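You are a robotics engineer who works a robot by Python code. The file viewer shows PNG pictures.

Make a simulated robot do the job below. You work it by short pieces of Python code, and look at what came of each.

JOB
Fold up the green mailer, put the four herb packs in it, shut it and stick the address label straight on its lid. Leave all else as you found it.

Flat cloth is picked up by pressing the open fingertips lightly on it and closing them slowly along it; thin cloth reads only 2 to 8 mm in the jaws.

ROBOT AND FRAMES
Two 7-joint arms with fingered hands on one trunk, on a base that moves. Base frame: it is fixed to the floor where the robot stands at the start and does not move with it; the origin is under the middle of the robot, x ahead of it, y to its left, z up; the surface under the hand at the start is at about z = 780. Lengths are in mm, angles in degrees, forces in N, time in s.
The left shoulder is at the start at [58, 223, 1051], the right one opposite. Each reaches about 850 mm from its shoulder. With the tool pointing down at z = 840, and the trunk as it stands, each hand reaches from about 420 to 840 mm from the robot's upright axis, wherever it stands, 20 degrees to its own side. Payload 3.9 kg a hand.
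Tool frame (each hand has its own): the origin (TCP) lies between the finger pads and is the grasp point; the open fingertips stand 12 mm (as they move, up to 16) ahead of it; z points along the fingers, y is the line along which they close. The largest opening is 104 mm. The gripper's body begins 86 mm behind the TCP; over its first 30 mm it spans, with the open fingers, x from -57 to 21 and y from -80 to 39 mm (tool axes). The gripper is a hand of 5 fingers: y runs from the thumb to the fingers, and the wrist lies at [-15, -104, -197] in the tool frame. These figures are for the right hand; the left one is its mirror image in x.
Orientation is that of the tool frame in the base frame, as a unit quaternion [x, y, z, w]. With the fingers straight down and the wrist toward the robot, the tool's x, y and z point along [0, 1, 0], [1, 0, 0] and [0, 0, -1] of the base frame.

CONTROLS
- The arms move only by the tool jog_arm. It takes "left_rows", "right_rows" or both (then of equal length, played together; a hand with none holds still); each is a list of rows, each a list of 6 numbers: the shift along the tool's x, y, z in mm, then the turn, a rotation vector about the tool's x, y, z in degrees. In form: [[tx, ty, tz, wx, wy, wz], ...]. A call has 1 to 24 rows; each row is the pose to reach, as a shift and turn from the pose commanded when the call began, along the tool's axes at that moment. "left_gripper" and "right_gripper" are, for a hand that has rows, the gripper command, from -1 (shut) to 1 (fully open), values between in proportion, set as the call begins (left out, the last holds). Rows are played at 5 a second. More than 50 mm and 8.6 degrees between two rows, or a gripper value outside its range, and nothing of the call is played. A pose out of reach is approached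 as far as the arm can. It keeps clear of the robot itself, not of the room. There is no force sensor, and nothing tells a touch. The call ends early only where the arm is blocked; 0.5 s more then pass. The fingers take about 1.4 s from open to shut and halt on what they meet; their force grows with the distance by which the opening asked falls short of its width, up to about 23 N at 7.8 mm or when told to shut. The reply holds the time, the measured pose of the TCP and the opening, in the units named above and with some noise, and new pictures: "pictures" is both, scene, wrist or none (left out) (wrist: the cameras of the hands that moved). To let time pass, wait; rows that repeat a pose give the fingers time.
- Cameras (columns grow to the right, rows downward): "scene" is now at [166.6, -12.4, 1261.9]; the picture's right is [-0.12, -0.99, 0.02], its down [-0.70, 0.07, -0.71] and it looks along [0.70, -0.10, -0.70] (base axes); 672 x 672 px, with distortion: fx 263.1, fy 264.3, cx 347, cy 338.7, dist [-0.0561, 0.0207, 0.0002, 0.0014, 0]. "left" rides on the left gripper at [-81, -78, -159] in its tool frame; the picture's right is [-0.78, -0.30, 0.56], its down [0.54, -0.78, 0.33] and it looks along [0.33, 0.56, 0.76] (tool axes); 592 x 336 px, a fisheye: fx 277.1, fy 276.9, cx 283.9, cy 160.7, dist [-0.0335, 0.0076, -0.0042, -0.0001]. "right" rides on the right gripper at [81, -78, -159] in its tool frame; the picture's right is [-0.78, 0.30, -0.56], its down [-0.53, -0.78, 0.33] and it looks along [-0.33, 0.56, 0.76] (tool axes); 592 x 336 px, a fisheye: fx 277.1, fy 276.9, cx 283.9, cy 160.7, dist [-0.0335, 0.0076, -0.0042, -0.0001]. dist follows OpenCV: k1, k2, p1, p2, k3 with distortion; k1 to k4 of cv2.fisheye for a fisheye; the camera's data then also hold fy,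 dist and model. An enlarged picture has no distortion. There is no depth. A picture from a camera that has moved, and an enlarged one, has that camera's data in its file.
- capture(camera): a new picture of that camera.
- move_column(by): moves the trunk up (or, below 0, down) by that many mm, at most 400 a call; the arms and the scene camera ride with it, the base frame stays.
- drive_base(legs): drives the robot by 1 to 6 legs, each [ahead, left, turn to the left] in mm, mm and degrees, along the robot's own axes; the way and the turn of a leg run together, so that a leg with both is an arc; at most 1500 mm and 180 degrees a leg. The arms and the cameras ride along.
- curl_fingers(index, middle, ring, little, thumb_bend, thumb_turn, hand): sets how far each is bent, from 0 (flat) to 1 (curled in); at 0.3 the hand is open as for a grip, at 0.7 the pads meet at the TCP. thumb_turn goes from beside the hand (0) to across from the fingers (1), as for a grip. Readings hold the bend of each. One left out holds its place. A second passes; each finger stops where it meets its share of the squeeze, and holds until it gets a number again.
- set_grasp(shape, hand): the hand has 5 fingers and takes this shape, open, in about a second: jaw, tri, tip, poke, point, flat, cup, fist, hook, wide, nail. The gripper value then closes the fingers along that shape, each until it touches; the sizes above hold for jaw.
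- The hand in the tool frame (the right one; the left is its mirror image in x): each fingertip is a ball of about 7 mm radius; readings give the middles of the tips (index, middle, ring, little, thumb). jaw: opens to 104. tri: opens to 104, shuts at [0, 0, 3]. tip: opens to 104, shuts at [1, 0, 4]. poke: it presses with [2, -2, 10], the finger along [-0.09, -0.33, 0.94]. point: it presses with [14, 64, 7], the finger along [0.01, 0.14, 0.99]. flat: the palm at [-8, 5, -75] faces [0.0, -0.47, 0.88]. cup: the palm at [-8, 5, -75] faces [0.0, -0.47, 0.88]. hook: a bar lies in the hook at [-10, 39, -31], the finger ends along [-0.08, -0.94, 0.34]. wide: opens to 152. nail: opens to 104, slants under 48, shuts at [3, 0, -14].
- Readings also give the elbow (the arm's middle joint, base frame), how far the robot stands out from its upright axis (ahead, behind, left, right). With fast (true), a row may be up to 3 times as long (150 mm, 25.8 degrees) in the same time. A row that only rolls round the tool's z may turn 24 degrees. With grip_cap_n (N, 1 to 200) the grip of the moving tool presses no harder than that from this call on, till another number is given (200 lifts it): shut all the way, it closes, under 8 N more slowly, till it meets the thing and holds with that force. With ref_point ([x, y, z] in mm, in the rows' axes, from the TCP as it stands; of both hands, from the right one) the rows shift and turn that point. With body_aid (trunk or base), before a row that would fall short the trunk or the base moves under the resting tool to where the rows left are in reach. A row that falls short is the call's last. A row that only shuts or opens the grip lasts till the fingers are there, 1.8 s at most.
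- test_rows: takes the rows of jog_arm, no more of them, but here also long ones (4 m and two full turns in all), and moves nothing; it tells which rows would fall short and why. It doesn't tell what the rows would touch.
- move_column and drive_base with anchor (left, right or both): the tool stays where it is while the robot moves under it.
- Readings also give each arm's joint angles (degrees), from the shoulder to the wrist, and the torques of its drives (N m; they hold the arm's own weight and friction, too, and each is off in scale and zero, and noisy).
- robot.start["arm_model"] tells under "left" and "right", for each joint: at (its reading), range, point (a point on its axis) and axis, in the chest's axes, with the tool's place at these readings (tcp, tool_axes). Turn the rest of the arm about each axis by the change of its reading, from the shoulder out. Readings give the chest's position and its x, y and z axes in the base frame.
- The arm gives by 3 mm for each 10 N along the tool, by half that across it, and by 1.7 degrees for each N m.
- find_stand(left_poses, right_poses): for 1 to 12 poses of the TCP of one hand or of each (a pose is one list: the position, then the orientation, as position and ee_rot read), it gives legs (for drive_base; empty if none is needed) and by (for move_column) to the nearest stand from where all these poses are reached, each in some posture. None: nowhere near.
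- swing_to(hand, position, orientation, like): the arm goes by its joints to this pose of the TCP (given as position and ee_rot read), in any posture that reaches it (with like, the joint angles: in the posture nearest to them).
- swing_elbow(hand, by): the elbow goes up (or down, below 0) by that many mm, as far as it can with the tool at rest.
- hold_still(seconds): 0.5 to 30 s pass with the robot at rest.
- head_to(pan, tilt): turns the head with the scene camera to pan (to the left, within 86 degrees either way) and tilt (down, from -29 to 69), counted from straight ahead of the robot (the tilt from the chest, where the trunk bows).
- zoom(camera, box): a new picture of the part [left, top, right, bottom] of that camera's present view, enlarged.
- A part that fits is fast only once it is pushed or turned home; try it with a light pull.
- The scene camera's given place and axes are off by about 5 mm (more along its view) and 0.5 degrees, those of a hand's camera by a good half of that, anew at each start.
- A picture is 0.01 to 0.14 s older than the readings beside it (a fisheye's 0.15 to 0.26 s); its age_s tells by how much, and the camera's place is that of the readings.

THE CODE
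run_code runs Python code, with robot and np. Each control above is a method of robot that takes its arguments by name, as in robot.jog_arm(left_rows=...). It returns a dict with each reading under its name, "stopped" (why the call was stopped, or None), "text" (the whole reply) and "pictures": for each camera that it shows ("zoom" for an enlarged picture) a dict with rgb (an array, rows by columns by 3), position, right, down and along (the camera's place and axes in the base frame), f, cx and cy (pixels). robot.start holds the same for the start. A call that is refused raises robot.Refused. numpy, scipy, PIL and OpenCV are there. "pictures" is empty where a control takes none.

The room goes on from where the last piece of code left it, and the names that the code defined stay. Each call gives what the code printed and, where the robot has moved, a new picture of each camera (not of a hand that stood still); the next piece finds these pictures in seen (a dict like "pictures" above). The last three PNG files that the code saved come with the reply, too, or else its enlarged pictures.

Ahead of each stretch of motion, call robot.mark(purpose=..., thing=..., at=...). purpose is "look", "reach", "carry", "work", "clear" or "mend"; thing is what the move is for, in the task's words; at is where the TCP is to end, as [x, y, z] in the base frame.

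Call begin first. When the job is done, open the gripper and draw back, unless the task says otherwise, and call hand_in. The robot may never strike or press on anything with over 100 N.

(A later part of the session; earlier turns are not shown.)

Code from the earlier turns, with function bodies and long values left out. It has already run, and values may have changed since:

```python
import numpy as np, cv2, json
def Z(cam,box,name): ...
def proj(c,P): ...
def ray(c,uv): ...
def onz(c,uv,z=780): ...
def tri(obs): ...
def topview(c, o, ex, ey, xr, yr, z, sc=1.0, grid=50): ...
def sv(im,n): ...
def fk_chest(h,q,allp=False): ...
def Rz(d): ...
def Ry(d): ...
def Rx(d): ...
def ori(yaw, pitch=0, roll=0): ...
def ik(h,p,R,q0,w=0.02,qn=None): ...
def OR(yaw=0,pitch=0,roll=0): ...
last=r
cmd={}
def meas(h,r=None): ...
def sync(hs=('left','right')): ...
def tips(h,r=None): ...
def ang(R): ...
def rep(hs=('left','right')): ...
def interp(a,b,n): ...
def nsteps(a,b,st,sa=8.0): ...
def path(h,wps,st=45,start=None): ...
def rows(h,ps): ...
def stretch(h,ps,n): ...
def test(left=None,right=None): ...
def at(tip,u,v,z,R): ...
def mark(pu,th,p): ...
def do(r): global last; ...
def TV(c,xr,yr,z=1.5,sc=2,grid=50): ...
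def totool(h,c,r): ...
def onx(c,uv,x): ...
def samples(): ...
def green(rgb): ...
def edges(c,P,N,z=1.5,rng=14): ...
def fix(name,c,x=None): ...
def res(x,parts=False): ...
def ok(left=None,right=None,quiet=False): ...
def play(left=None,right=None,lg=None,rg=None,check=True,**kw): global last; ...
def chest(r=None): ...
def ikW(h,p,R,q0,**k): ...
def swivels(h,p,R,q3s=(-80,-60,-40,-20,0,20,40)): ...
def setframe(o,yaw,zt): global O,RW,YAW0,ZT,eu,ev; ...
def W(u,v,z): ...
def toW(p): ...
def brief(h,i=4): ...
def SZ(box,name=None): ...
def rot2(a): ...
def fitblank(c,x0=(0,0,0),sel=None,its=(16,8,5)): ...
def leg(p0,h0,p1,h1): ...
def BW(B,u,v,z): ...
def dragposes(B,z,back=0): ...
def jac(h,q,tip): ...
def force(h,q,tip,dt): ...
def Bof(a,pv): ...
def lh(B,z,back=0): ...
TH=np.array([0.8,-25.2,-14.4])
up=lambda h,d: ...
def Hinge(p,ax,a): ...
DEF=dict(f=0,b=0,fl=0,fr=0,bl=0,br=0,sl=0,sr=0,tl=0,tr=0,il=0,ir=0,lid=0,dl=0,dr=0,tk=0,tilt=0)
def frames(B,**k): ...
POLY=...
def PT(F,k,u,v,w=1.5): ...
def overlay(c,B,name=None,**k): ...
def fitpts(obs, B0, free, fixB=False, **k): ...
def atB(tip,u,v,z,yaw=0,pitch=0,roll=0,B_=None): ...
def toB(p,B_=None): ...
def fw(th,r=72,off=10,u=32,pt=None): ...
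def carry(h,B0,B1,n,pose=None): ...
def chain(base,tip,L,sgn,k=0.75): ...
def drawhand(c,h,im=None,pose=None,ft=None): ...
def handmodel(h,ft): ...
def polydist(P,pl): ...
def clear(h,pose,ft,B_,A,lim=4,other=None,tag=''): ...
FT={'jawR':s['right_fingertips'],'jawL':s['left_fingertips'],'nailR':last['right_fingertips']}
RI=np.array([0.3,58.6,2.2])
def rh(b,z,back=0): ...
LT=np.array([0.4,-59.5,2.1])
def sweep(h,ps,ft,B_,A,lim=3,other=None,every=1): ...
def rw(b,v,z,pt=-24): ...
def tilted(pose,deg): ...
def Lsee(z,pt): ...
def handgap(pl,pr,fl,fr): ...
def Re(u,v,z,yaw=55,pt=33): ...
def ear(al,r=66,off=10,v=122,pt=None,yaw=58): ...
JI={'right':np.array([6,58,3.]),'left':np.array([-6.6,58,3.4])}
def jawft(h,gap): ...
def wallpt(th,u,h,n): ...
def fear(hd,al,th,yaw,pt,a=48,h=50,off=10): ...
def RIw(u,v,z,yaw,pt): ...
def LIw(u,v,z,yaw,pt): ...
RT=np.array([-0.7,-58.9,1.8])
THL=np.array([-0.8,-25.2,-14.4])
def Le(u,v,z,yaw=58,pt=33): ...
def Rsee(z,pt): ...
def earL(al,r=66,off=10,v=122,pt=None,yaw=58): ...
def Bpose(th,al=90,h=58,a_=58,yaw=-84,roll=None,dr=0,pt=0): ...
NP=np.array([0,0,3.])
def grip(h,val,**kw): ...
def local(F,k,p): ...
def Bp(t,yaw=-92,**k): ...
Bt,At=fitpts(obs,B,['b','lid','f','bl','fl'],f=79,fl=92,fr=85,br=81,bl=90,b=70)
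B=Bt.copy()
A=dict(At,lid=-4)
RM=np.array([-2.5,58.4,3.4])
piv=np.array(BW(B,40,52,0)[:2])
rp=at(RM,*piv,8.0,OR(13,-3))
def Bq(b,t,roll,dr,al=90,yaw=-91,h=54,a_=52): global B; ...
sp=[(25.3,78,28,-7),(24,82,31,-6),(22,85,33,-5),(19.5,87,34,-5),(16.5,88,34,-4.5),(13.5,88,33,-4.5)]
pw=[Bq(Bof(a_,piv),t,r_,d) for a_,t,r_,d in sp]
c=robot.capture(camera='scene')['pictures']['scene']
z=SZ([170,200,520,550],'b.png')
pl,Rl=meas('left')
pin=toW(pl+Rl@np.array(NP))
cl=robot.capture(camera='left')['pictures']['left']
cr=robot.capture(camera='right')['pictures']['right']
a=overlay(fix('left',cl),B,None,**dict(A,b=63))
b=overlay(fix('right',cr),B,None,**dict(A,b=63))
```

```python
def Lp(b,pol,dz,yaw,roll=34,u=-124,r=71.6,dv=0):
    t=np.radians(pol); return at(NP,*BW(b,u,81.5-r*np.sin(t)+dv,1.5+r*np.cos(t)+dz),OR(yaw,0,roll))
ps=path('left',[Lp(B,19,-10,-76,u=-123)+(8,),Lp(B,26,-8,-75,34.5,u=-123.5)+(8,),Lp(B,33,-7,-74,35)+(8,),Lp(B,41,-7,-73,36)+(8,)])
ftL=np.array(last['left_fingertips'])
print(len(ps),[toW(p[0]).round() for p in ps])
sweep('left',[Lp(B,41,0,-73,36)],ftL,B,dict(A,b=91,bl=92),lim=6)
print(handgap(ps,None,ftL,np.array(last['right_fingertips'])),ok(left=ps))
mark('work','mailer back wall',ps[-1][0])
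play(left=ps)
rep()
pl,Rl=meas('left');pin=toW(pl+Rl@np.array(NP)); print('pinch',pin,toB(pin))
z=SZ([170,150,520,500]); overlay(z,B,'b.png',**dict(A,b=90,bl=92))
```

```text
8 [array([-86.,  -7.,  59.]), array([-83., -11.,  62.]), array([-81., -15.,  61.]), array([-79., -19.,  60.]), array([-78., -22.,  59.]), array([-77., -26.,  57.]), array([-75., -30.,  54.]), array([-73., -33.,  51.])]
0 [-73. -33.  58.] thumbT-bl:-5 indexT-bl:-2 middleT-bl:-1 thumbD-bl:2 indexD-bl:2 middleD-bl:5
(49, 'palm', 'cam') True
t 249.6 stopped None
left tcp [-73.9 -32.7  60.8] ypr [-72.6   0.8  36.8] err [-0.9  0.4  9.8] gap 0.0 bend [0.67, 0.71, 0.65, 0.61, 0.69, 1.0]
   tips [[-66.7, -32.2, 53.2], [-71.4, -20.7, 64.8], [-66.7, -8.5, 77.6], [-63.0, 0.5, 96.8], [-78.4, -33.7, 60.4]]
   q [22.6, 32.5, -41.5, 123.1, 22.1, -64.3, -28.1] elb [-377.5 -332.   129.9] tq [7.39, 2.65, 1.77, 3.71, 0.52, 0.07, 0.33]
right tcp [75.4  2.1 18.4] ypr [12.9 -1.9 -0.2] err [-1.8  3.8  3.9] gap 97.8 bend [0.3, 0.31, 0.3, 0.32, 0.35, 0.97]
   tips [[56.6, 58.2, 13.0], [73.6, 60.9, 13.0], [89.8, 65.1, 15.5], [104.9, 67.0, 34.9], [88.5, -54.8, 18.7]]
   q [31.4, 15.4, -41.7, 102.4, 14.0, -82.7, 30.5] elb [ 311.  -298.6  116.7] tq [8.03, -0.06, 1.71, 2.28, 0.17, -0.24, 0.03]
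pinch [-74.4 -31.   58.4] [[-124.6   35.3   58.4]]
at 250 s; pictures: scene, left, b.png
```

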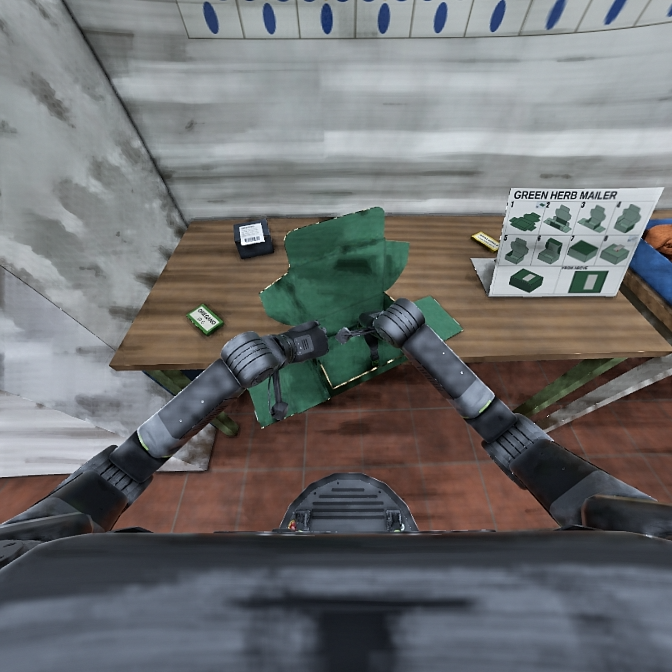

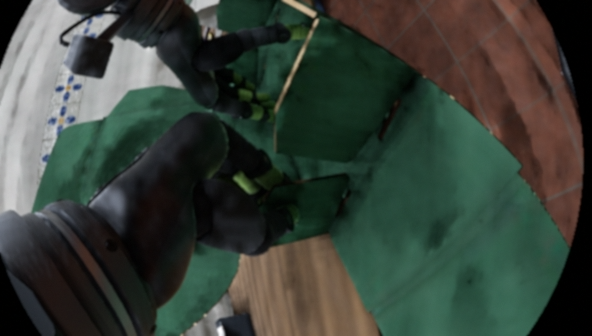

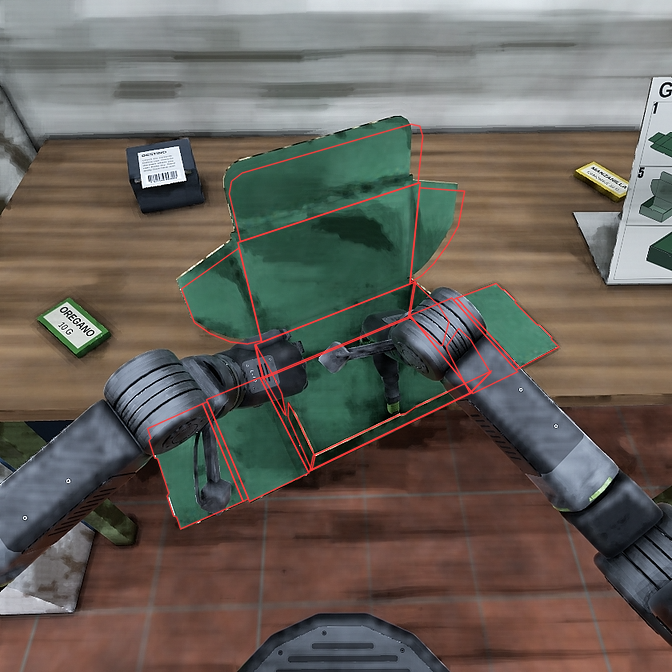

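```python
piv=np.array([65.,58.]);pb=toB([[65,58,0]])[0,:2];print(pb)
r0=cmd['right'];r0w=toW(r0[0])
def Rp(a):
    d=a-25.8;q=piv+rot2(d)@(r0w[:2]-piv);return (W(q[0],q[1],r0w[2]+1.5),OR(13+d,-3,0))
def step(angs):
    L=[Lp(Bof(a,piv),41,-7,np.interp(a,[0,25.8],[-90,-73]),36,dv=1.5) for a in angs];R_=[Rp(a) for a in angs];return L,R_
L,R_=step([24,22,20,18]);L2,R2=step([15.5,13,10.5,8,5.5,3,1,0])
print(ok(L+L2,R_+R2),handgap(L+L2,R_+R2,ftL,np.array(last['right_fingertips'])))
mark('work','mailer',L2[-1][0])
play(L,R_)
def pinB(b):
    pl,Rl=meas('left');pin=toW(pl+Rl@np.array(NP));return toB(pin,b)[0]
p=pinB(Bof(18,piv));print(p);brief('left');brief('right',0)
if p[2]<61:
    play(L2,R2);print(pinB(Bof(0,piv)));brief('left');brief('right',0);bb=Bof(0,piv)
else: bb=Bof(18,piv)
z=SZ([170,150,520,500]); overlay(z,bb,'b.png',**dict(A,b=88,bl=92));print(bb)
```

```text
[39.7 54.9]
True (46, 'palm', 'cam')
[-121.1   32.    62.2]
left err [ 4.  -3.  13.6] tip [-84.  -16.1  63.3] ypr [-77.3   1.5  36.6] [7.45, 8.9, 2.89, -1.66, -0.34, -0.91, -0.07] [-0.9, -3.6, 0.9]
right err [-0.4 -0.5  1.6] tip [57.7 54.8 11.6] ypr [ 5.  -2.5  0. ] [9.52, -1.03, 2.58, 3.03, -0.29, -0.16, 0.05] [5.8, 59.0, 3.4]
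[44.2 -6.5 18. ]
at 252 s; pictures: scene, right, left, b.png
```

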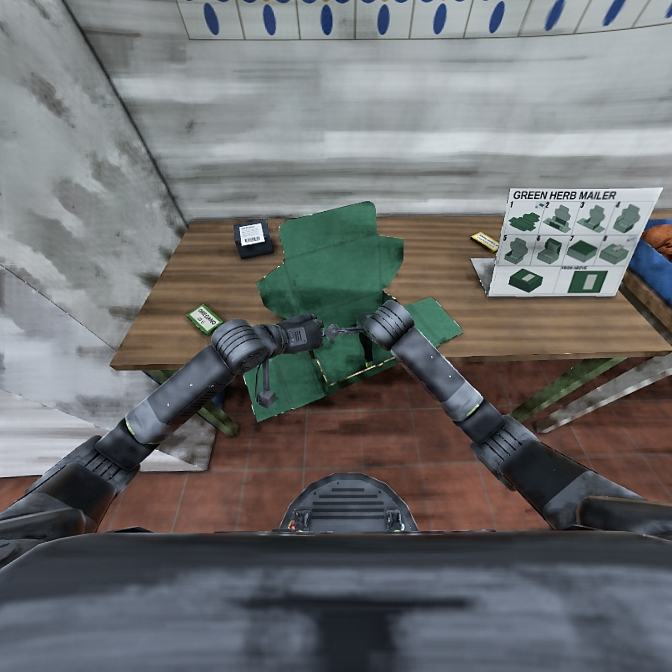

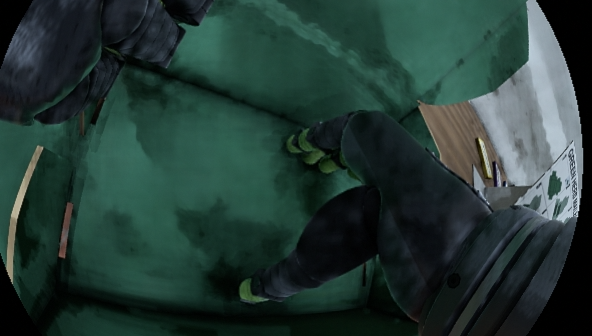

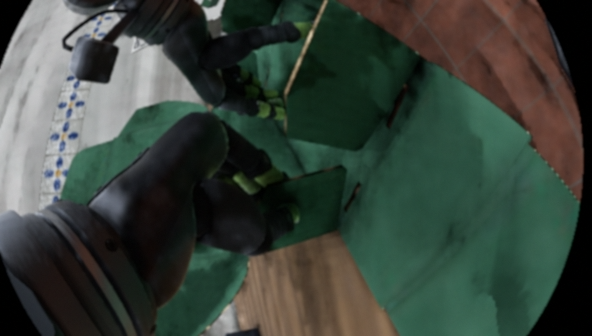

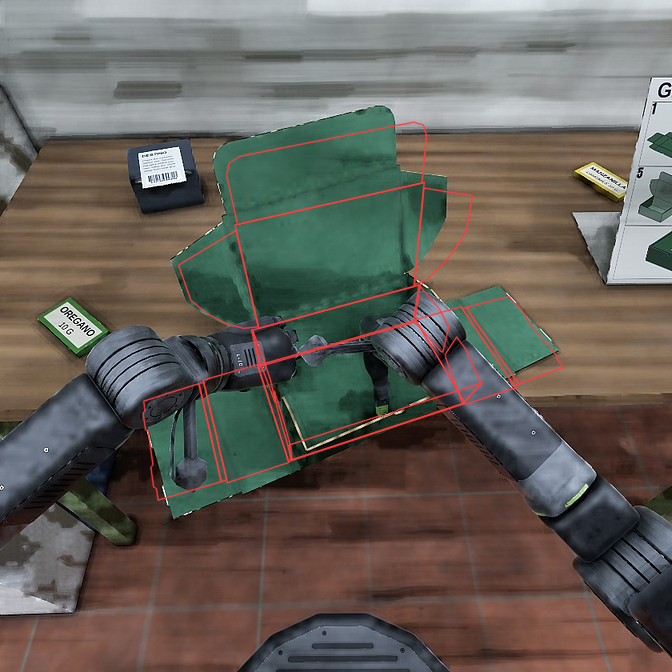

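```python
z1=SZ([220,330,360,470],'a.png');z2=SZ([370,260,490,380],'b.png');z3=SZ([240,180,420,360],'c.png')
```

```text
at 252 s; pictures: a.png, b.png, c.png
```

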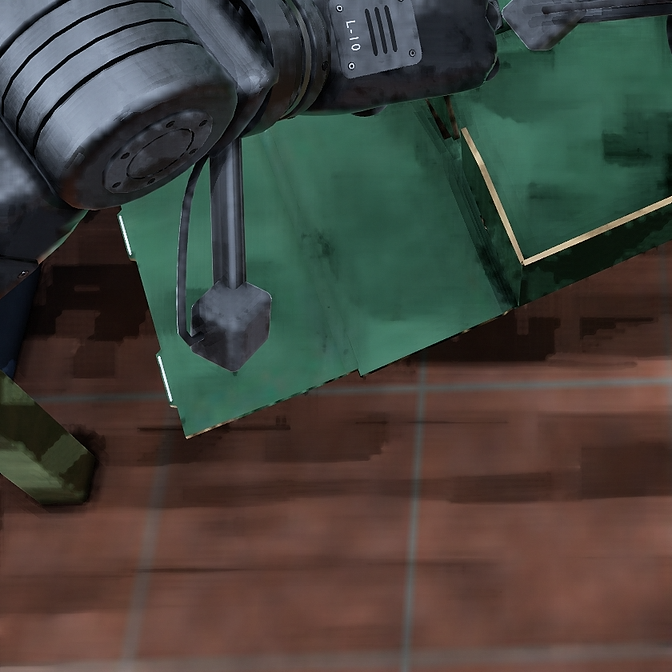

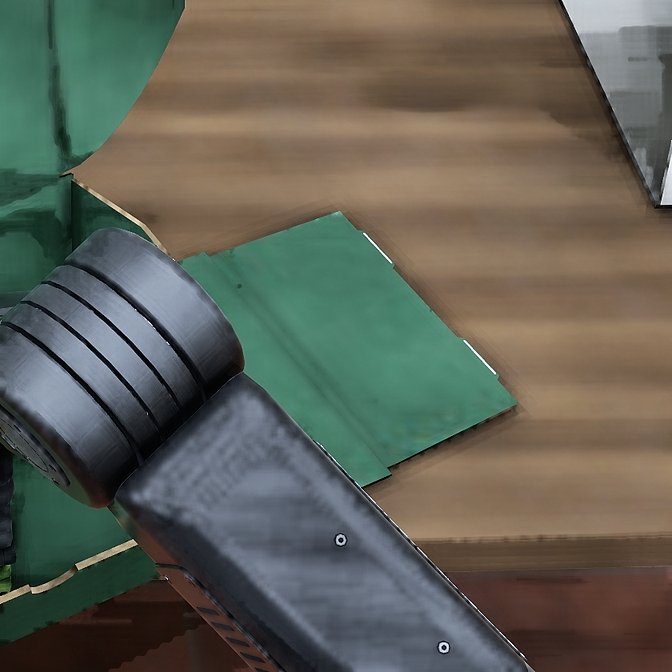

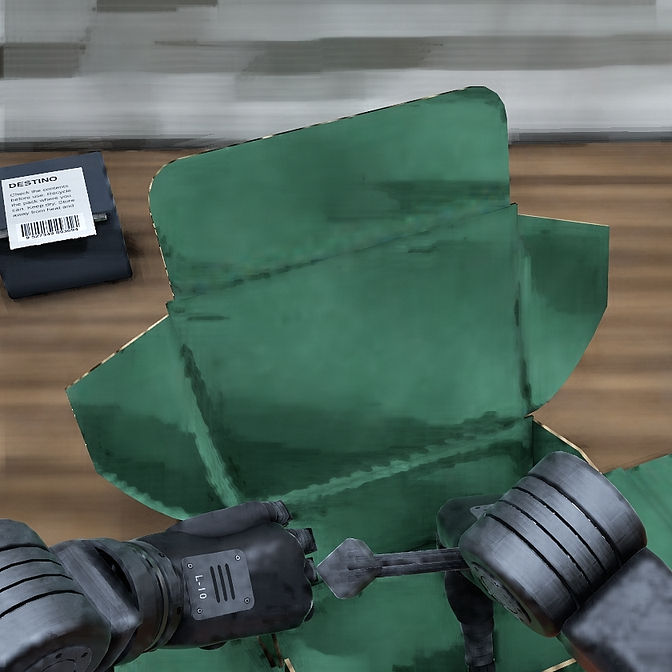

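```python
obs=[(z1,'il',-295.5,-76,(187,437)),(z1,'sl',-210,-83,(361,376)),(z1,'f',-126,-162.5,(524,263)),
(z2,'ir',295.5,76,(339,211)),(z2,'ir',295.5,-76,(517,404)),(z2,'sr',210,-83,(391,475)),(z2,'sr',210,83,(206,253)),
(z3,'lid',116,323,(517,204)),(z3,'lid',-116,323,(167,302)),(z3,'dr',188,289,(609,226)),(z3,'dl',-188,289,(66,390)),(z2,'b',126,162,(72,175))]
B,A=fitpts(obs,B,['b','lid','f'],**dict(A,b=80))
print(pinB(B),toB(tips('right')))
```

```text
B [50.4 -6.2 23.7] {'f': 77.3, 'fl': 91.5, 'fr': 85, 'br': 81, 'bl': 86.3, 'b': 74.4, 'lid': 0.8} res [1.  0.6 3.5 1.  1.8 1.2 2.4 2.6 2.  2.  1.  0.7]
[-123.1   46.1   62.2] [[ 31.2  52.9  11.6]
 [ 46.8  48.6  11.4]
 [ 63.1  41.4  14. ]
 [ 77.1  35.3  33.4]
 [ -0.8 -60.   18.5]]
at 252 s; pictures: none, as the robot has not moved
```

```python
def Lp(b,th,dz,yaw,roll,u=-124,r=70.3,dv=0):
    t=np.radians(th-44.2); return at(NP,*BW(b,u,81.5-r*np.sin(t)+dv,1.5+r*np.cos(t)+dz),OR(yaw,0,roll))
B0=B.copy();B1=np.array([25,8,0.])
La=[Lp(B0,74,-6,-76,36),Lp(B0,68,-1,-75,30),Lp(B0,62,1.5,-74,24),Lp(B0,57,3,-73,19)]
Ra=path('right',[atB(RT,15,-66,19,-12,-1,B_=B0)+(15,),atB(RT,40,-74,17,-4,0,B_=B0)+(15,)])
Bs=[B0+(B1-B0)*t for t in np.linspace(0,1,9)[1:]]
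Lb=[Lp(b,57,3.5,-73+(-90+73)*(1-b[2]/B0[2]),19) for b in Bs];Rb=[atB(RT,40,-74,17,-4,0,B_=b) for b in Bs]
print(len(La),len(Ra))
Ra=stretch('right',Ra,4)
ftR=np.array(last['right_fingertips'])
print(ok(La+Lb,Ra+Rb),handgap(La+Lb,Ra+Rb,ftL,ftR))
sweep('right',Ra,ftR,B0,dict(A,b=70),lim=5)
sweep('left',La[-1:],ftL,B0,dict(A,b=57,bl=92),lim=6)
```

```text
4 3
True (54, 'palm', 'cam')
0 [76. -3. 19.] middleT-base:4 indexT-base:4
2 [89. -3. 19.] thumbT-f:4
3 [96. -3. 19.] thumbT-f:1 thumbD-f:4
0 [-89.   3.  76.] thumbT-bl:-5 indexT-bl:-2 middleT-bl:-1 thumbD-bl:2 indexD-bl:2 middleD-bl:4
at 252 s; pictures: scene
```

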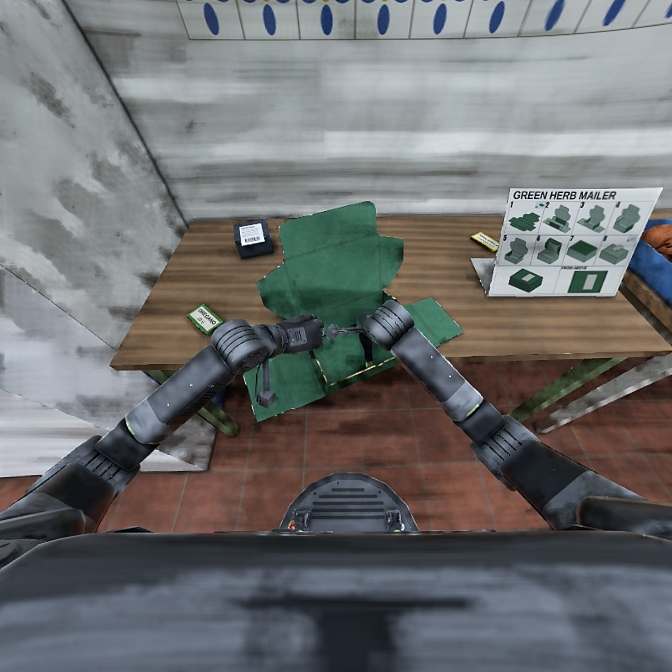

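```python
mark('work','mailer',Lb[-1][0])
play(La+Lb,Ra+Rb)
brief('left');brief('right');print(pinB(B1))
z=SZ([200,170,520,490]); overlay(z,B1,'b.png',**dict(A,b=57,bl=92))
```

```text
left err [-1.2  0.8  0.1] tip [-104.9   73.    75.4] ypr [-89.7   0.4  18.8] [18.3, 3.48, 5.02, 3.89, 0.08, 0.66, -0.21] [-1.1, -4.8, 0.8]
right err [-0.6  1.5  1.1] tip [ 63.3 -64.4  17.3] ypr [-3.9 -0.2 -0. ] [10.74, -1.22, 3.28, 4.08, -0.47, 0.3, 0.0] [0.5, -58.9, 2.8]
[-125.1   66.8   73.7]
at 256 s; pictures: scene, right, left, b.png
```

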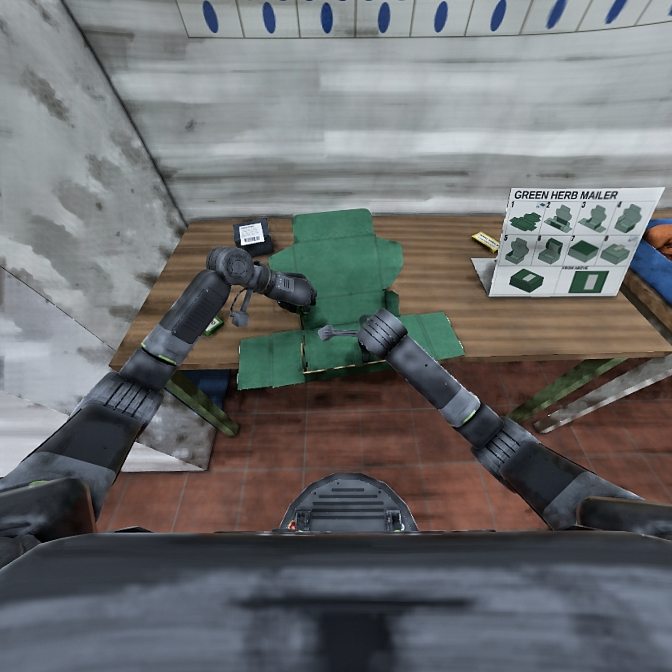

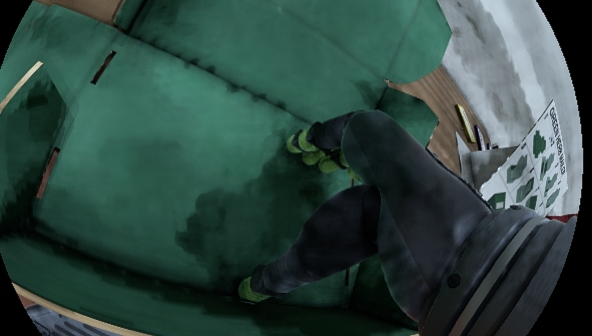

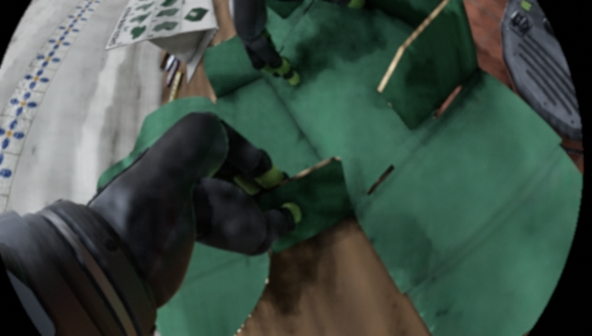

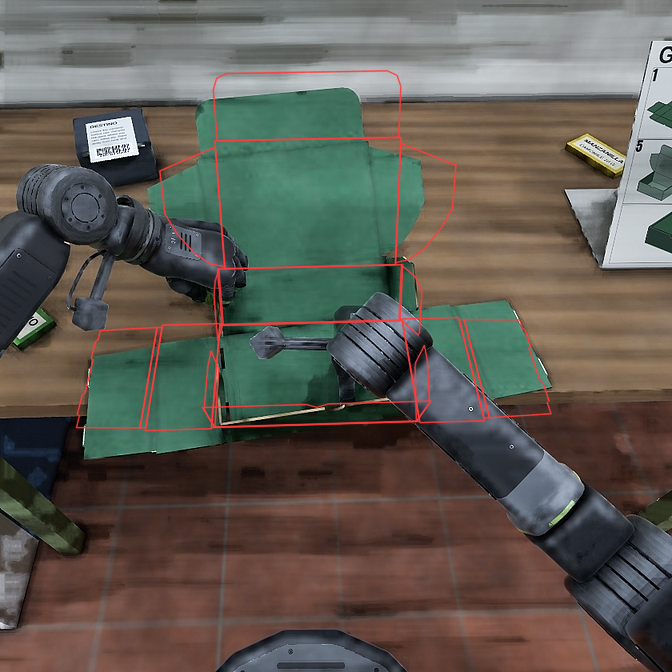

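```python
sv(z['rgb'],'a.png')
obs=[(z,'il',-295.5,-76,(84,459)),(z,'il',-295.5,76,(93,350)),(z,'ir',295.5,76,(510,301)),(z,'ir',295.5,-76,(552,387)),(z,'sl',-210,-83,(154,453)),(z,'f',-126,-162.5,(222,424)),
(z,'dl',-188,289,(148,188)),(z,'dr',188,289,(421,160)),(z,'b',126,162,(388,257))]
B,A=fitpts(obs,B1,['b','lid','f'],**dict(A,b=45))
print(pinB(B),toB(tips('right')));overlay(z,B,'b.png',**A)
```

```text
B [30.9  5.1  7.7] {'f': 75.4, 'fl': 91.5, 'fr': 85, 'br': 81, 'bl': 86.3, 'b': 40.6, 'lid': 2.0} res [0.9 5.3 2.1 0.7 3.  2.4 0.9 0.7 0.4]
[-120.5   86.6   73.7] [[ 41.3  43.3  16.3]
 [ 58.   40.6  15.8]
 [ 74.4  35.7  18.8]
 [ 88.8  30.7  38.1]
 [ 22.8 -73.3  17.3]]
at 256 s; pictures: a.png, b.png
```

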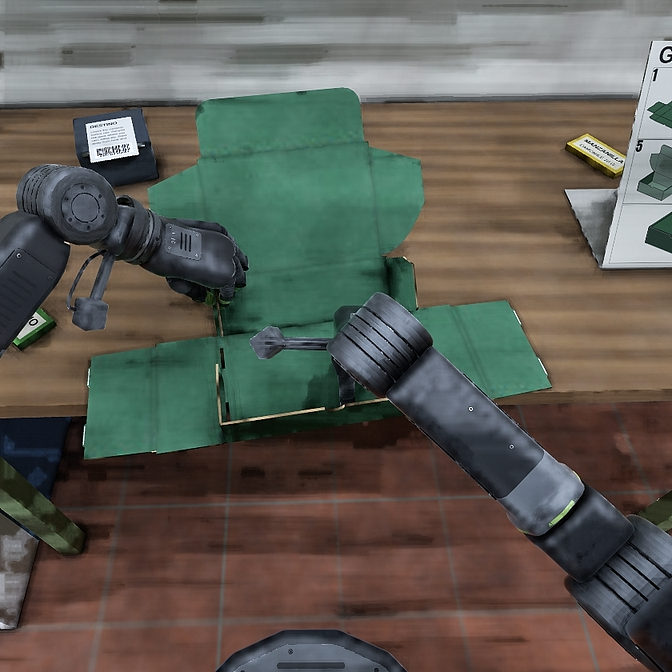

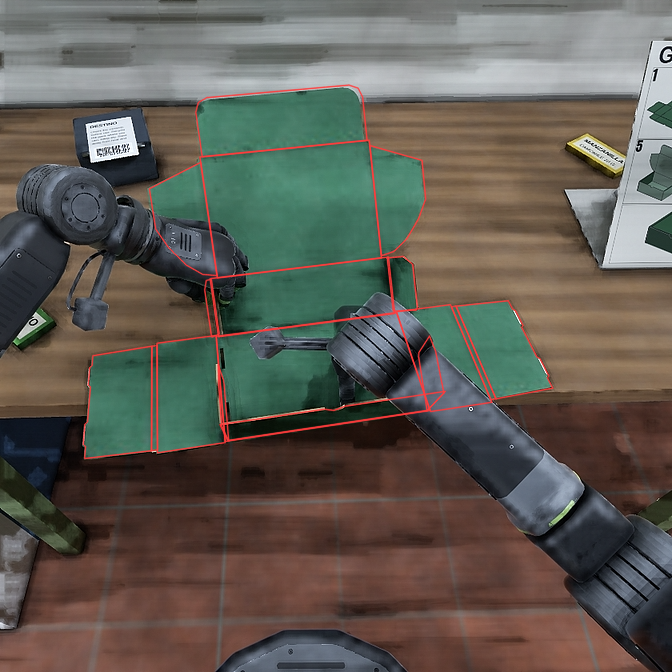

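```python
print([ (j['range']) for j in robot.start['arm_model']['right']['joints']] if isinstance(robot.start['arm_model']['right'],dict) and 'joints' in robot.start['arm_model']['right'] else robot.start['arm_model']['right'])
TS=np.array([0,-8,3.])
ftC=np.array(FT['jawR']).copy();ftC[4]=TS
print(ftC, chain(np.array([0,-14,-92.]),TS,np.array([50,33,23.]),-1,1.7), chain(np.array([0,-14,-92.]),np.array(TH),np.array([50,33,23.]),-1,1.7))
```

```text
{'at': [11.35, 118.02, 18.62, 136.5, 92.26, -60.24, 58.93], 'range': [[-66.0, 170.0], [-23.0, 147.0], [-147.0, 147.0], [2.0, 144.0], [-164.0, 164.0], [-115.0, 115.0], [-172.0, 172.0]], 'point': [[38.4, -152.7, 0.6], [38.4, -222.2, 0.6], [29.2, -308.9, 45.9], [25.3, -508.3, 161.0], [101.4, -446.3, 172.6], [238.9, -293.4, 169.5], [278.9, -293.5, 131.7]], 'axis': [[-0.0001, -1.0, 0.0008], [-0.9802, 0.0, -0.1982], [-0.0932, -0.8824, 0.4611], [-0.4787, 0.4458, 0.7564], [0.6686, 0.7435, -0.0151], [0.5875, -0.5157, 0.6236], [0.7276, -0.0006, -0.686]], 'slides': [False, False, False, False, False, False, False], 'tcp': [375.0, -278.6, -7.4], 'tool_axes': [[0.0001, 1.0, -0.0008], [0.9858, 0.0, 0.1682], [0.1682, -0.0008, -0.9858]]}
[[  6.   57.8   2.9]
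 [-10.9  58.7   3.8]
 [-27.6  58.5   0.4]
 [-42.9  57.  -18.8]
 [  0.   -8.    3. ]] [[  0.  -14.  -92. ]
 [  0.  -29.6 -44.5]
 [  0.  -25.6 -11.8]
 [  0.   -8.    3. ]] [[  0.  -14.  -92. ]
 [  0.4 -47.6 -54.5]
 [  0.6 -47.3 -21.3]
 [  0.8 -25.2 -14.4]]
at 256 s; pictures: none, as the robot has not moved
```

```python
def flap_pt(sd,s,phi,u,v,off=8.3,B_=None,share=.5):
    sg=1 if sd=='r' else -1
    F=frames(B if B_ is None else B_,**{'s'+sd:s,'t'+sd:phi*share,'i'+sd:phi*(1-share)})
    return np.array(PT(F,('i' if u>213 else 's')+sd,sg*u,v,-off))
def Fp(sd,s,phi,u,v,yaw,pitch,roll=0,off=8.3,tip=TS,B_=None):
    b=B if B_ is None else B_;sg=1 if sd=='r' else -1
    return at(tip,*flap_pt(sd,s,phi,u,v,off,b),OR(b[2]+sg*yaw,pitch,sg*roll))
def joints(h,ps,q=None):
    q=np.array(last[h+'_joint angles'] if q is None else q,float)
    for p in ps:
        q,e,m,pts=ikW(h,p[0],p[1],q);print(toW(p[0]).round(),np.round(q).tolist(),np.round(e,1),np.round(m,1))
    return q
Bt=np.array([29,8,0.])
K=[(0,0,322,-88,50,40,12),(0,0,281,-62,50,40,11),(12,0,281,-61,50,40,8.3),(30,0,281,-58,52,40,8.3),(50,0,281,-55,55,38,8.3),(70,0,281,-52,57,35,8.3),(90,0,281,-50,60,30,8.3),
   (90,30,281,-48,63,22,8.3),(90,65,280,-46,66,13,8.3),(90,105,278,-44,70,4,8.3)]
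P1=[Fp('r',s,ph,u,v,y,p,0,o,B_=Bt) for s,ph,u,v,y,p,o in K]
A1=[dict(A,b=87,lid=0,sr=k[0],tr=k[1]/2,ir=k[1]/2,br=90,fr=90) for k in K]
sweep('right',P1,ftC,Bt,A1,lim=6)
P2=[atB(TS,205,-15,105,85,32,-8,B_=Bt),atB(TS,228,-8,62,90,32,-8,B_=Bt),atB(TS,145,-8,78,90,33,-8,B_=Bt),atB(TS,139,-8,60,90,24,-8,B_=Bt),atB(TS,139,-8,35,90,0,-8,B_=Bt)]
pre=path('right',[atB(TS,60,-20,135,5,10,B_=Bt),atB(TS,300,-110,90,45,35,B_=Bt)])
print(ok(right=pre+path('right',P1+P2,start=pre[-1])))
joints('right',pre[::3]+P1+P2)
```

```text
1 [307. -51.  -4.] thumbP-ir:1 thumbD-ir:1 thumbT-ir:3
2 [305. -50.  31.] thumbT-ir:0 thumbD-ir:1 thumbP-ir:2
3 [291. -47.  76.] thumbT-ir:0 thumbD-ir:3
4 [260. -44. 119.] thumbT-ir:0 thumbD-ir:5
5 [215. -41. 148.] thumbT-ir:0
6 [163. -39. 160.] thumbT-ir:0
7 [127. -37. 155.] thumbT-ir:0
8 [ 95. -35. 129.] thumbT-ir:0
9 [ 84. -33.  84.] thumbT-ir:-0 thumbD-ir:3
True
[75. -6. 59.] [45.0, 24.0, -61.0, 110.0, 14.0, -90.0, 62.0] 0.1 25.3
[128. -20. 132.] [59.0, 46.0, -72.0, 127.0, 23.0, -73.0, 67.0] 0.0 17.1
[247. -67. 111.] [17.0, 78.0, -41.0, 127.0, 28.0, -17.0, 42.0] 0.0 17.4
[348. -77.  -5.] [13.0, 70.0, -49.0, 83.0, 3.0, 44.0, 49.0] 0.0 60.9
[307. -51.  -4.] [16.0, 65.0, -48.0, 85.0, -4.0, 37.0, 54.0] 0.0 58.5
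[305. -50.  31.] [18.0, 70.0, -48.0, 91.0, -2.0, 34.0, 56.0] 0.0 52.6
[291. -47.  76.] [22.0, 74.0, -49.0, 98.0, -5.0, 32.0, 63.0] 0.0 46.0
[260. -44. 119.] [34.0, 76.0, -57.0, 105.0, -14.0, 27.0, 77.0] 0.0 39.0
[215. -41. 148.] [54.0, 75.0, -73.0, 111.0, -29.0, 21.0, 96.0] 0.0 32.7
[163. -39. 160.] [80.0, 69.0, -97.0, 115.0, -47.0, 15.0, 120.0] 0.0 29.3
[127. -37. 155.] [102.0, 57.0, -120.0, 114.0, -55.0, 12.0, 137.0] 0.1 26.7
[ 95. -35. 129.] [116.0, 39.0, -140.0, 110.0, -18.0, 5.0, 111.0] 0.0 7.5
[ 84. -33.  84.] [113.0, 28.0, -142.0, 104.0, -27.0, 8.0, 122.0] 0.0 4.5
[229.  -7. 112.] [57.0, 58.0, -67.0, 81.0, -35.0, 61.0, 81.0] 0.0 54.3
[252.  -1.  69.] [58.0, 52.0, -71.0, 66.0, -32.0, 71.0, 70.0] 0.0 43.9
[169.  -1.  85.] [56.0, 48.0, -69.0, 77.0, -37.0, 61.0, 79.0] 0.0 54.3
[162.  -1.  66.] [58.0, 48.0, -70.0, 81.0, -49.0, 56.0, 88.0] 0.0 59.3
[160.  -0.  38.] [65.0, 44.0, -78.0, 89.0, -82.0, 54.0, 119.0] 0.0 52.9
at 256 s; pictures: scene
```

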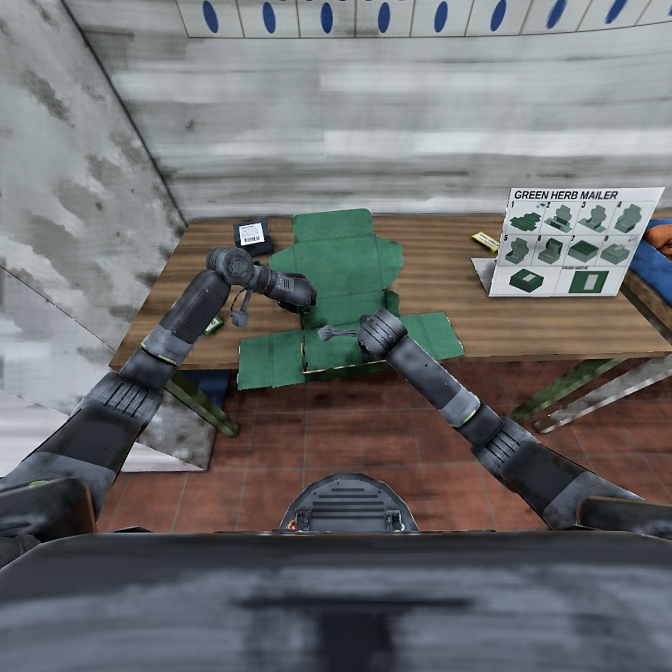

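```python
B0=B.copy();B1=np.array([28,9,-0.5])
Bs=[B0+(B1-B0)*t for t in (.25,.5,.75,1)]
Lb=[Lp(b,41,2.5,-90,19,u=-120,dv=1.5) for b in Bs]
Rb=[atB(RT,24,-74.5,16.5,-4-B0[2]+(B0[2]-b[2])*.8,0,B_=b) for b in Bs]
print([toW(p[0]).round() for p in [cmd['left']]+Lb],[toW(p[0]).round() for p in [cmd['right']]+Rb])
mark('work','mailer',Lb[-1][0]);play(Lb,Rb)
brief('left');brief('right')
z=SZ([200,170,520,490],'a.png'); overlay(z,B1,'b.png',**A)
```

```text
[array([-99.,  73.,  76.]), array([-98.,  80.,  77.]), array([-96.,  85.,  77.]), array([-94.,  91.,  77.]), array([-91.,  96.,  77.])] [array([68., -7., 19.]), array([65., -7., 18.]), array([62., -7., 18.]), array([59., -7., 18.]), array([56., -7., 18.])]
left err [ 0.4  1.5 -0.4] tip [-95.6  96.7  75.5] ypr [-89.6   0.1  18.9] [20.67, 1.66, 5.34, 4.67, 0.29, 0.79, -0.09] [-1.1, -4.8, 0.8]
right err [-0.4  1.4  0. ] tip [ 50.9 -65.9  17.4] ypr [-5.3 -0.3  0. ] [10.98, -2.49, 2.82, 3.72, -0.59, 0.46, 0.08] [-0.4, -60.5, 1.2]
at 257 s; pictures: scene, right, left, a.png, b.png
```

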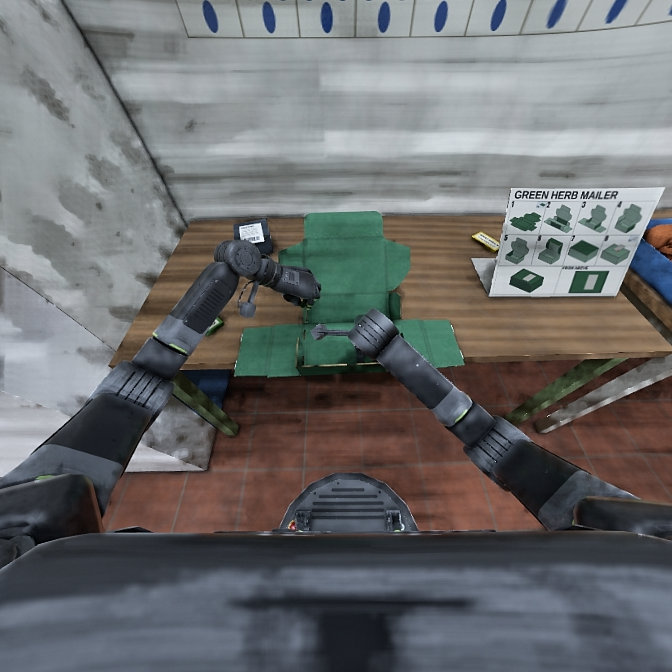

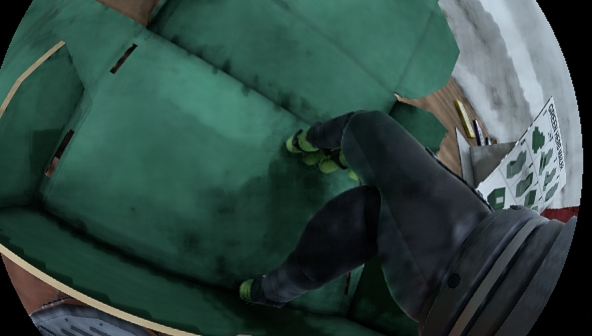

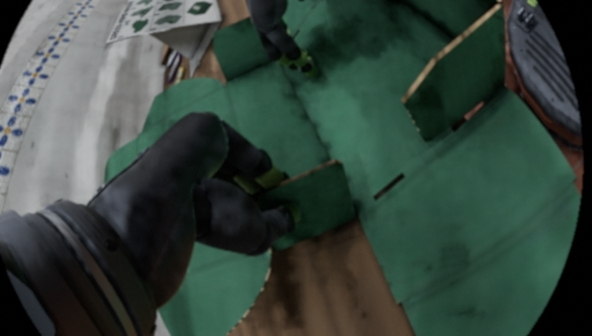

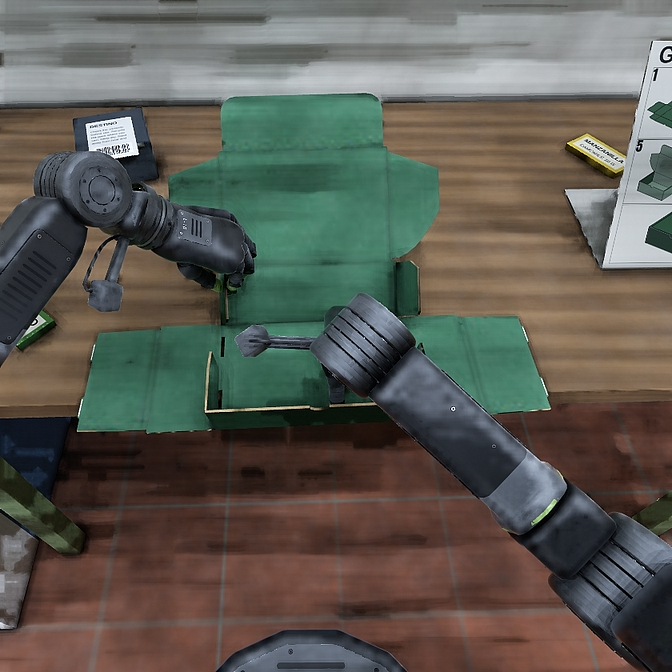

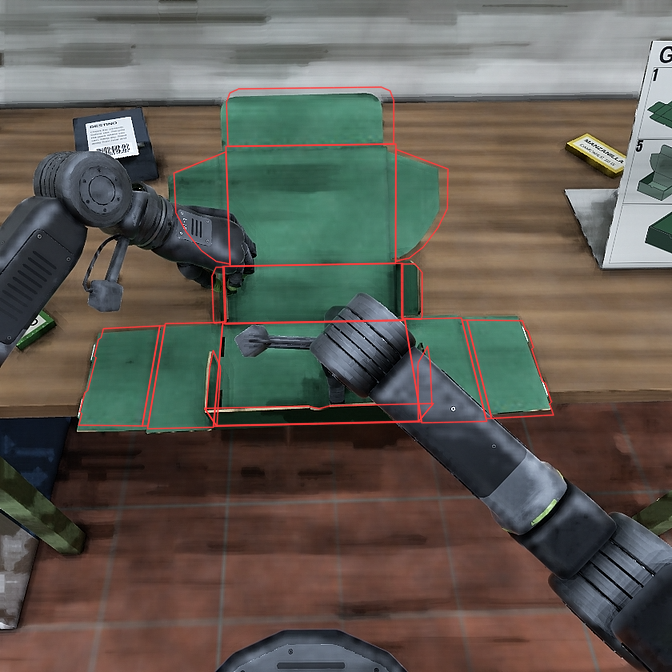

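```python
obs=[(z,'il',-295.5,-76,(78,432)),(z,'il',-295.5,76,(99,333)),(z,'ir',295.5,76,(518,316)),(z,'ir',295.5,-76,(551,408)),(z,'sl',-210,-83,(146,434)),(z,'f',-126,-162.5,(207,412)),
(z,'dl',-188,289,(169,174)),(z,'dr',188,289,(438,168)),(z,'b',126,162,(395,261))]
B,A=fitpts(obs,B1,['b','lid','f'],**A)
print(pinB(B))
ths=[43,50,58,66,73,79,84,88]
Lr=[Lp(B,t,dz,-90+B[2],np.interp(t,[41,88],[19,36]),u=np.interp(t,[41,70],[-119,-124])) for t,dz in zip(ths,[-3,-6,-7,-7,-7,-7,-7,-7])]
ftR=np.array(last['right_fingertips'])
K0=Fp('r',0,0,322,-88,50,40,0,12)
Rr=path('right',[atB(TS,35,-14,40,-3,0),atB(TS,55,-25,112,3,5),atB(TS,200,-100,115,28,24),atB(TS,305,-110,45,46,37),K0],st=40)
print(len(Rr)); 
n=len(Rr);Lr2=Lr+[Lr[-1]]*(n-len(Lr))
As=[dict(A,b=(ths+[88]*n)[i]) for i in range(n)]
sweep('right',Rr,ftR,B,As,lim=8);print(handgap(Lr2,Rr,ftL,ftR),ok(Lr2,Rr))
```

```text
B [26.5  9.1  1.3] {'f': 74.6, 'fl': 91.5, 'fr': 85, 'br': 81, 'bl': 86.3, 'b': 35.6, 'lid': 6.1} res [0.6 0.5 0.8 0.5 1.2 1.7 3.2 0.5 1.6]
[-115.2   92.1   73.8]
14
(98, 'indexP', 'indexP') True
at 257 s; pictures: scene
```

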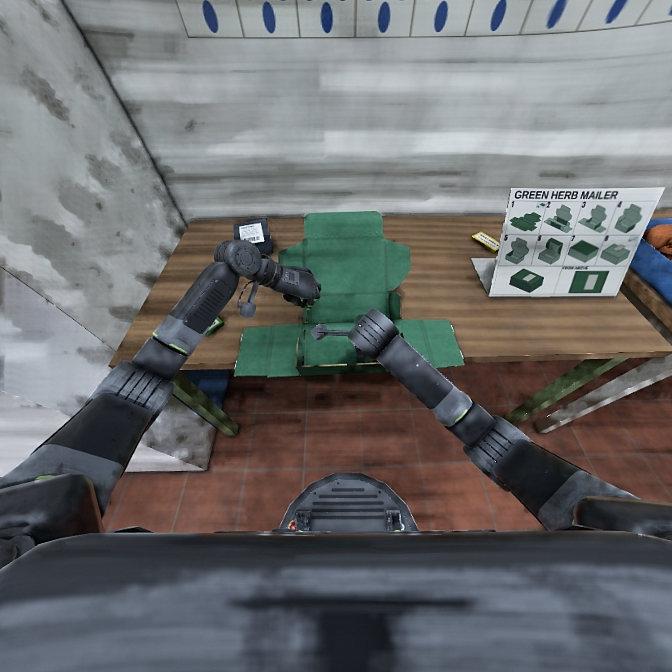

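```python
ths=[37,43,50,58,66,73,79,84,88]
Lr=[Lp(B,t,dz,-90+B[2],np.interp(t,[37,88],[19,36]),u=np.interp(t,[37,70],[-116,-124])) for t,dz in zip(ths,[-3,-5,-6,-7,-7,-7,-7,-7,-7])]
Lr2=Lr+[Lr[-1]]*(len(Rr)-len(Lr))
mark('work','mailer back wall',Lr[-1][0]);play(Lr2,Rr)
mark('reach','mailer right side wall',Rr[-1][0])
do(robot.curl_fingers(hand='right',thumb_bend=0.69))
rep();print(pinB(B))
z=SZ([200,170,520,490],'a.png'); overlay(z,B,'b.png',**dict(A,b=86,lid=0))
```

```text
t 263.1 stopped None
left tcp [-97.2  38.3  53.8] ypr [-88.4   0.5  37. ] err [0.9 1.  6.1] gap 0.0 bend [0.68, 0.7, 0.57, 0.55, 0.74, 1.0]
   tips [[-90.4, 37.2, 45.9], [-90.8, 48.7, 58.8], [-73.5, 60.4, 70.8], [-69.6, 66.0, 89.3], [-102.7, 38.8, 52.9]]
   q [31.1, 35.6, -37.8, 105.4, 53.4, -54.6, -60.2] elb [-389.5 -297.2  158.8] tq [10.74, 5.75, 3.35, 2.01, 0.03, -0.16, 0.17]
right tcp [348.3 -68.9  -4.2] ypr [51.5 40.1  0. ] err [ 1.1 -0.   0.4] gap 54.3 bend [0.3, 0.3, 0.3, 0.32, 0.69, 0.98]
   tips [[307.6, -44.0, 31.2], [317.4, -30.2, 31.2], [330.4, -18.8, 32.5], [350.8, -15.6, 45.9], [348.5, -77.9, -12.7]]
   q [30.0, 71.4, -69.7, 81.3, 11.9, 45.8, 43.5] elb [ 537.5 -406.8  283.3] tq [7.31, 11.09, 5.71, 0.34, 0.51, 0.95, 0.03]
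[-123.    33.8   51.4]
at 263 s; pictures: scene, right, left, a.png, b.png
```

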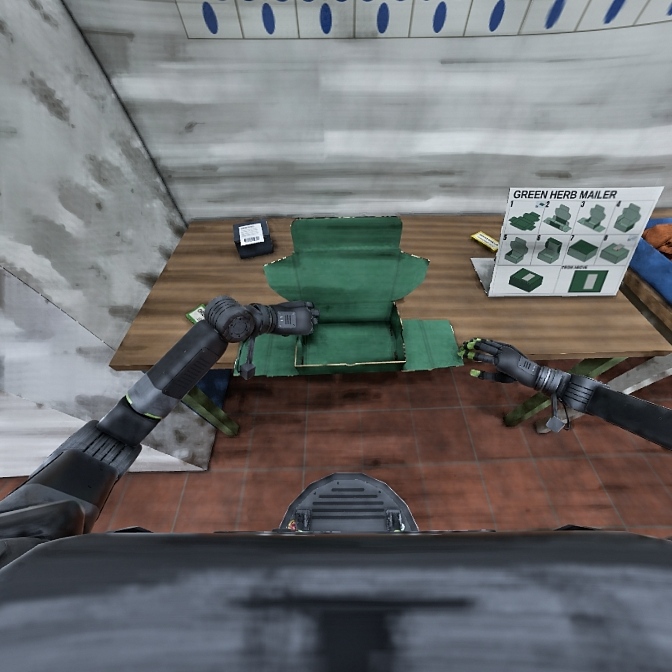

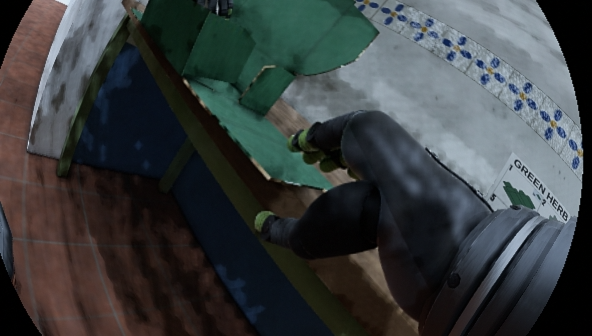

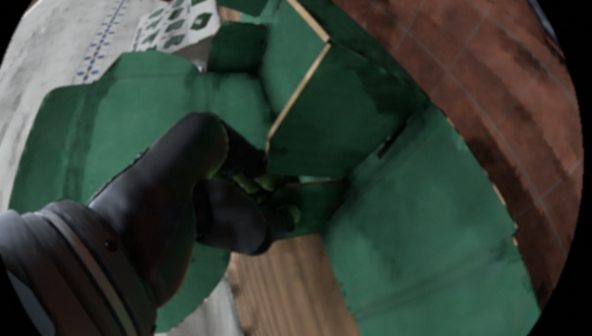

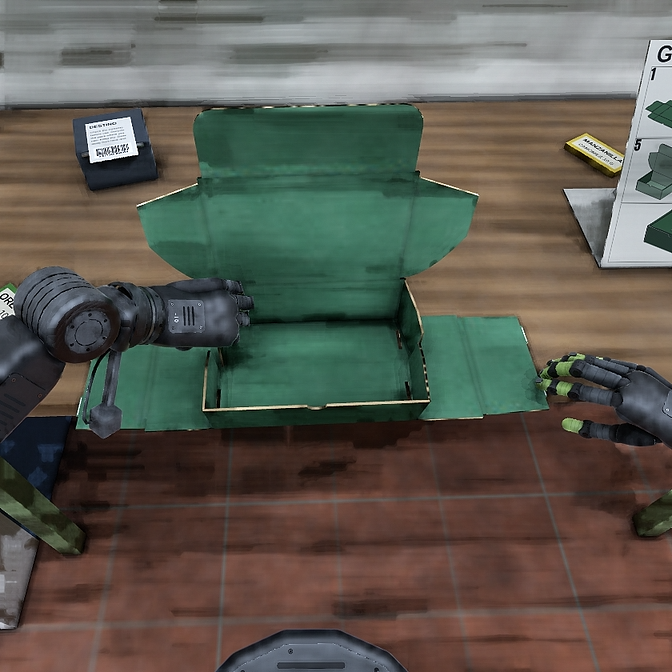

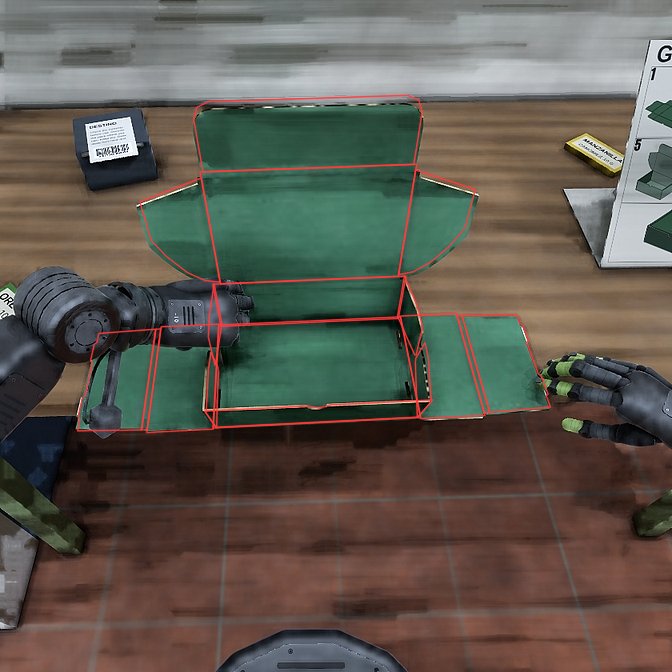

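```python
z1=SZ([370,285,480,395],'a.png')
zr=fix('right',Z('right',[160,40,360,240],'b.png'))
obs=[(z,'il',-295.5,-76,(77,431)),(z,'ir',295.5,76,(517,317)),(z,'ir',295.5,-76,(549,408)),(z,'sl',-210,-83,(145,433)),(z,'sr',210,-83,(483,417)),(z,'f',-126,-162.5,(204,408)),(z,'f',126,-162.5,(428,402)),
(z,'dl',-188,289,(137,206)),(z,'dr',188,289,(479,196)),(z,'b',126,162,(404,279)),(z,'lid',116,323,(420,172))]
B,A=fitpts(obs,B,['b','lid','f'],**dict(A,b=88,lid=0))
overlay(z1,B,'c.png',**A);print(last['right_fingertips'])
```

```text
B [25.5  7.5  0.9] {'f': 76.0, 'fl': 91.5, 'fr': 85, 'br': 81, 'bl': 86.3, 'b': 88.0, 'lid': 1.2} res [1.2 0.6 1.4 1.  0.9 1.5 2.8 1.3 1.6 1.9 1.7]
[[5.8, 59.0, 3.4], [-11.1, 59.7, 3.9], [-28.1, 58.2, 1.0], [-43.3, 56.1, -18.3], [6.9, -9.9, 2.8]]
at 263 s; pictures: a.png, b.png, c.png
```

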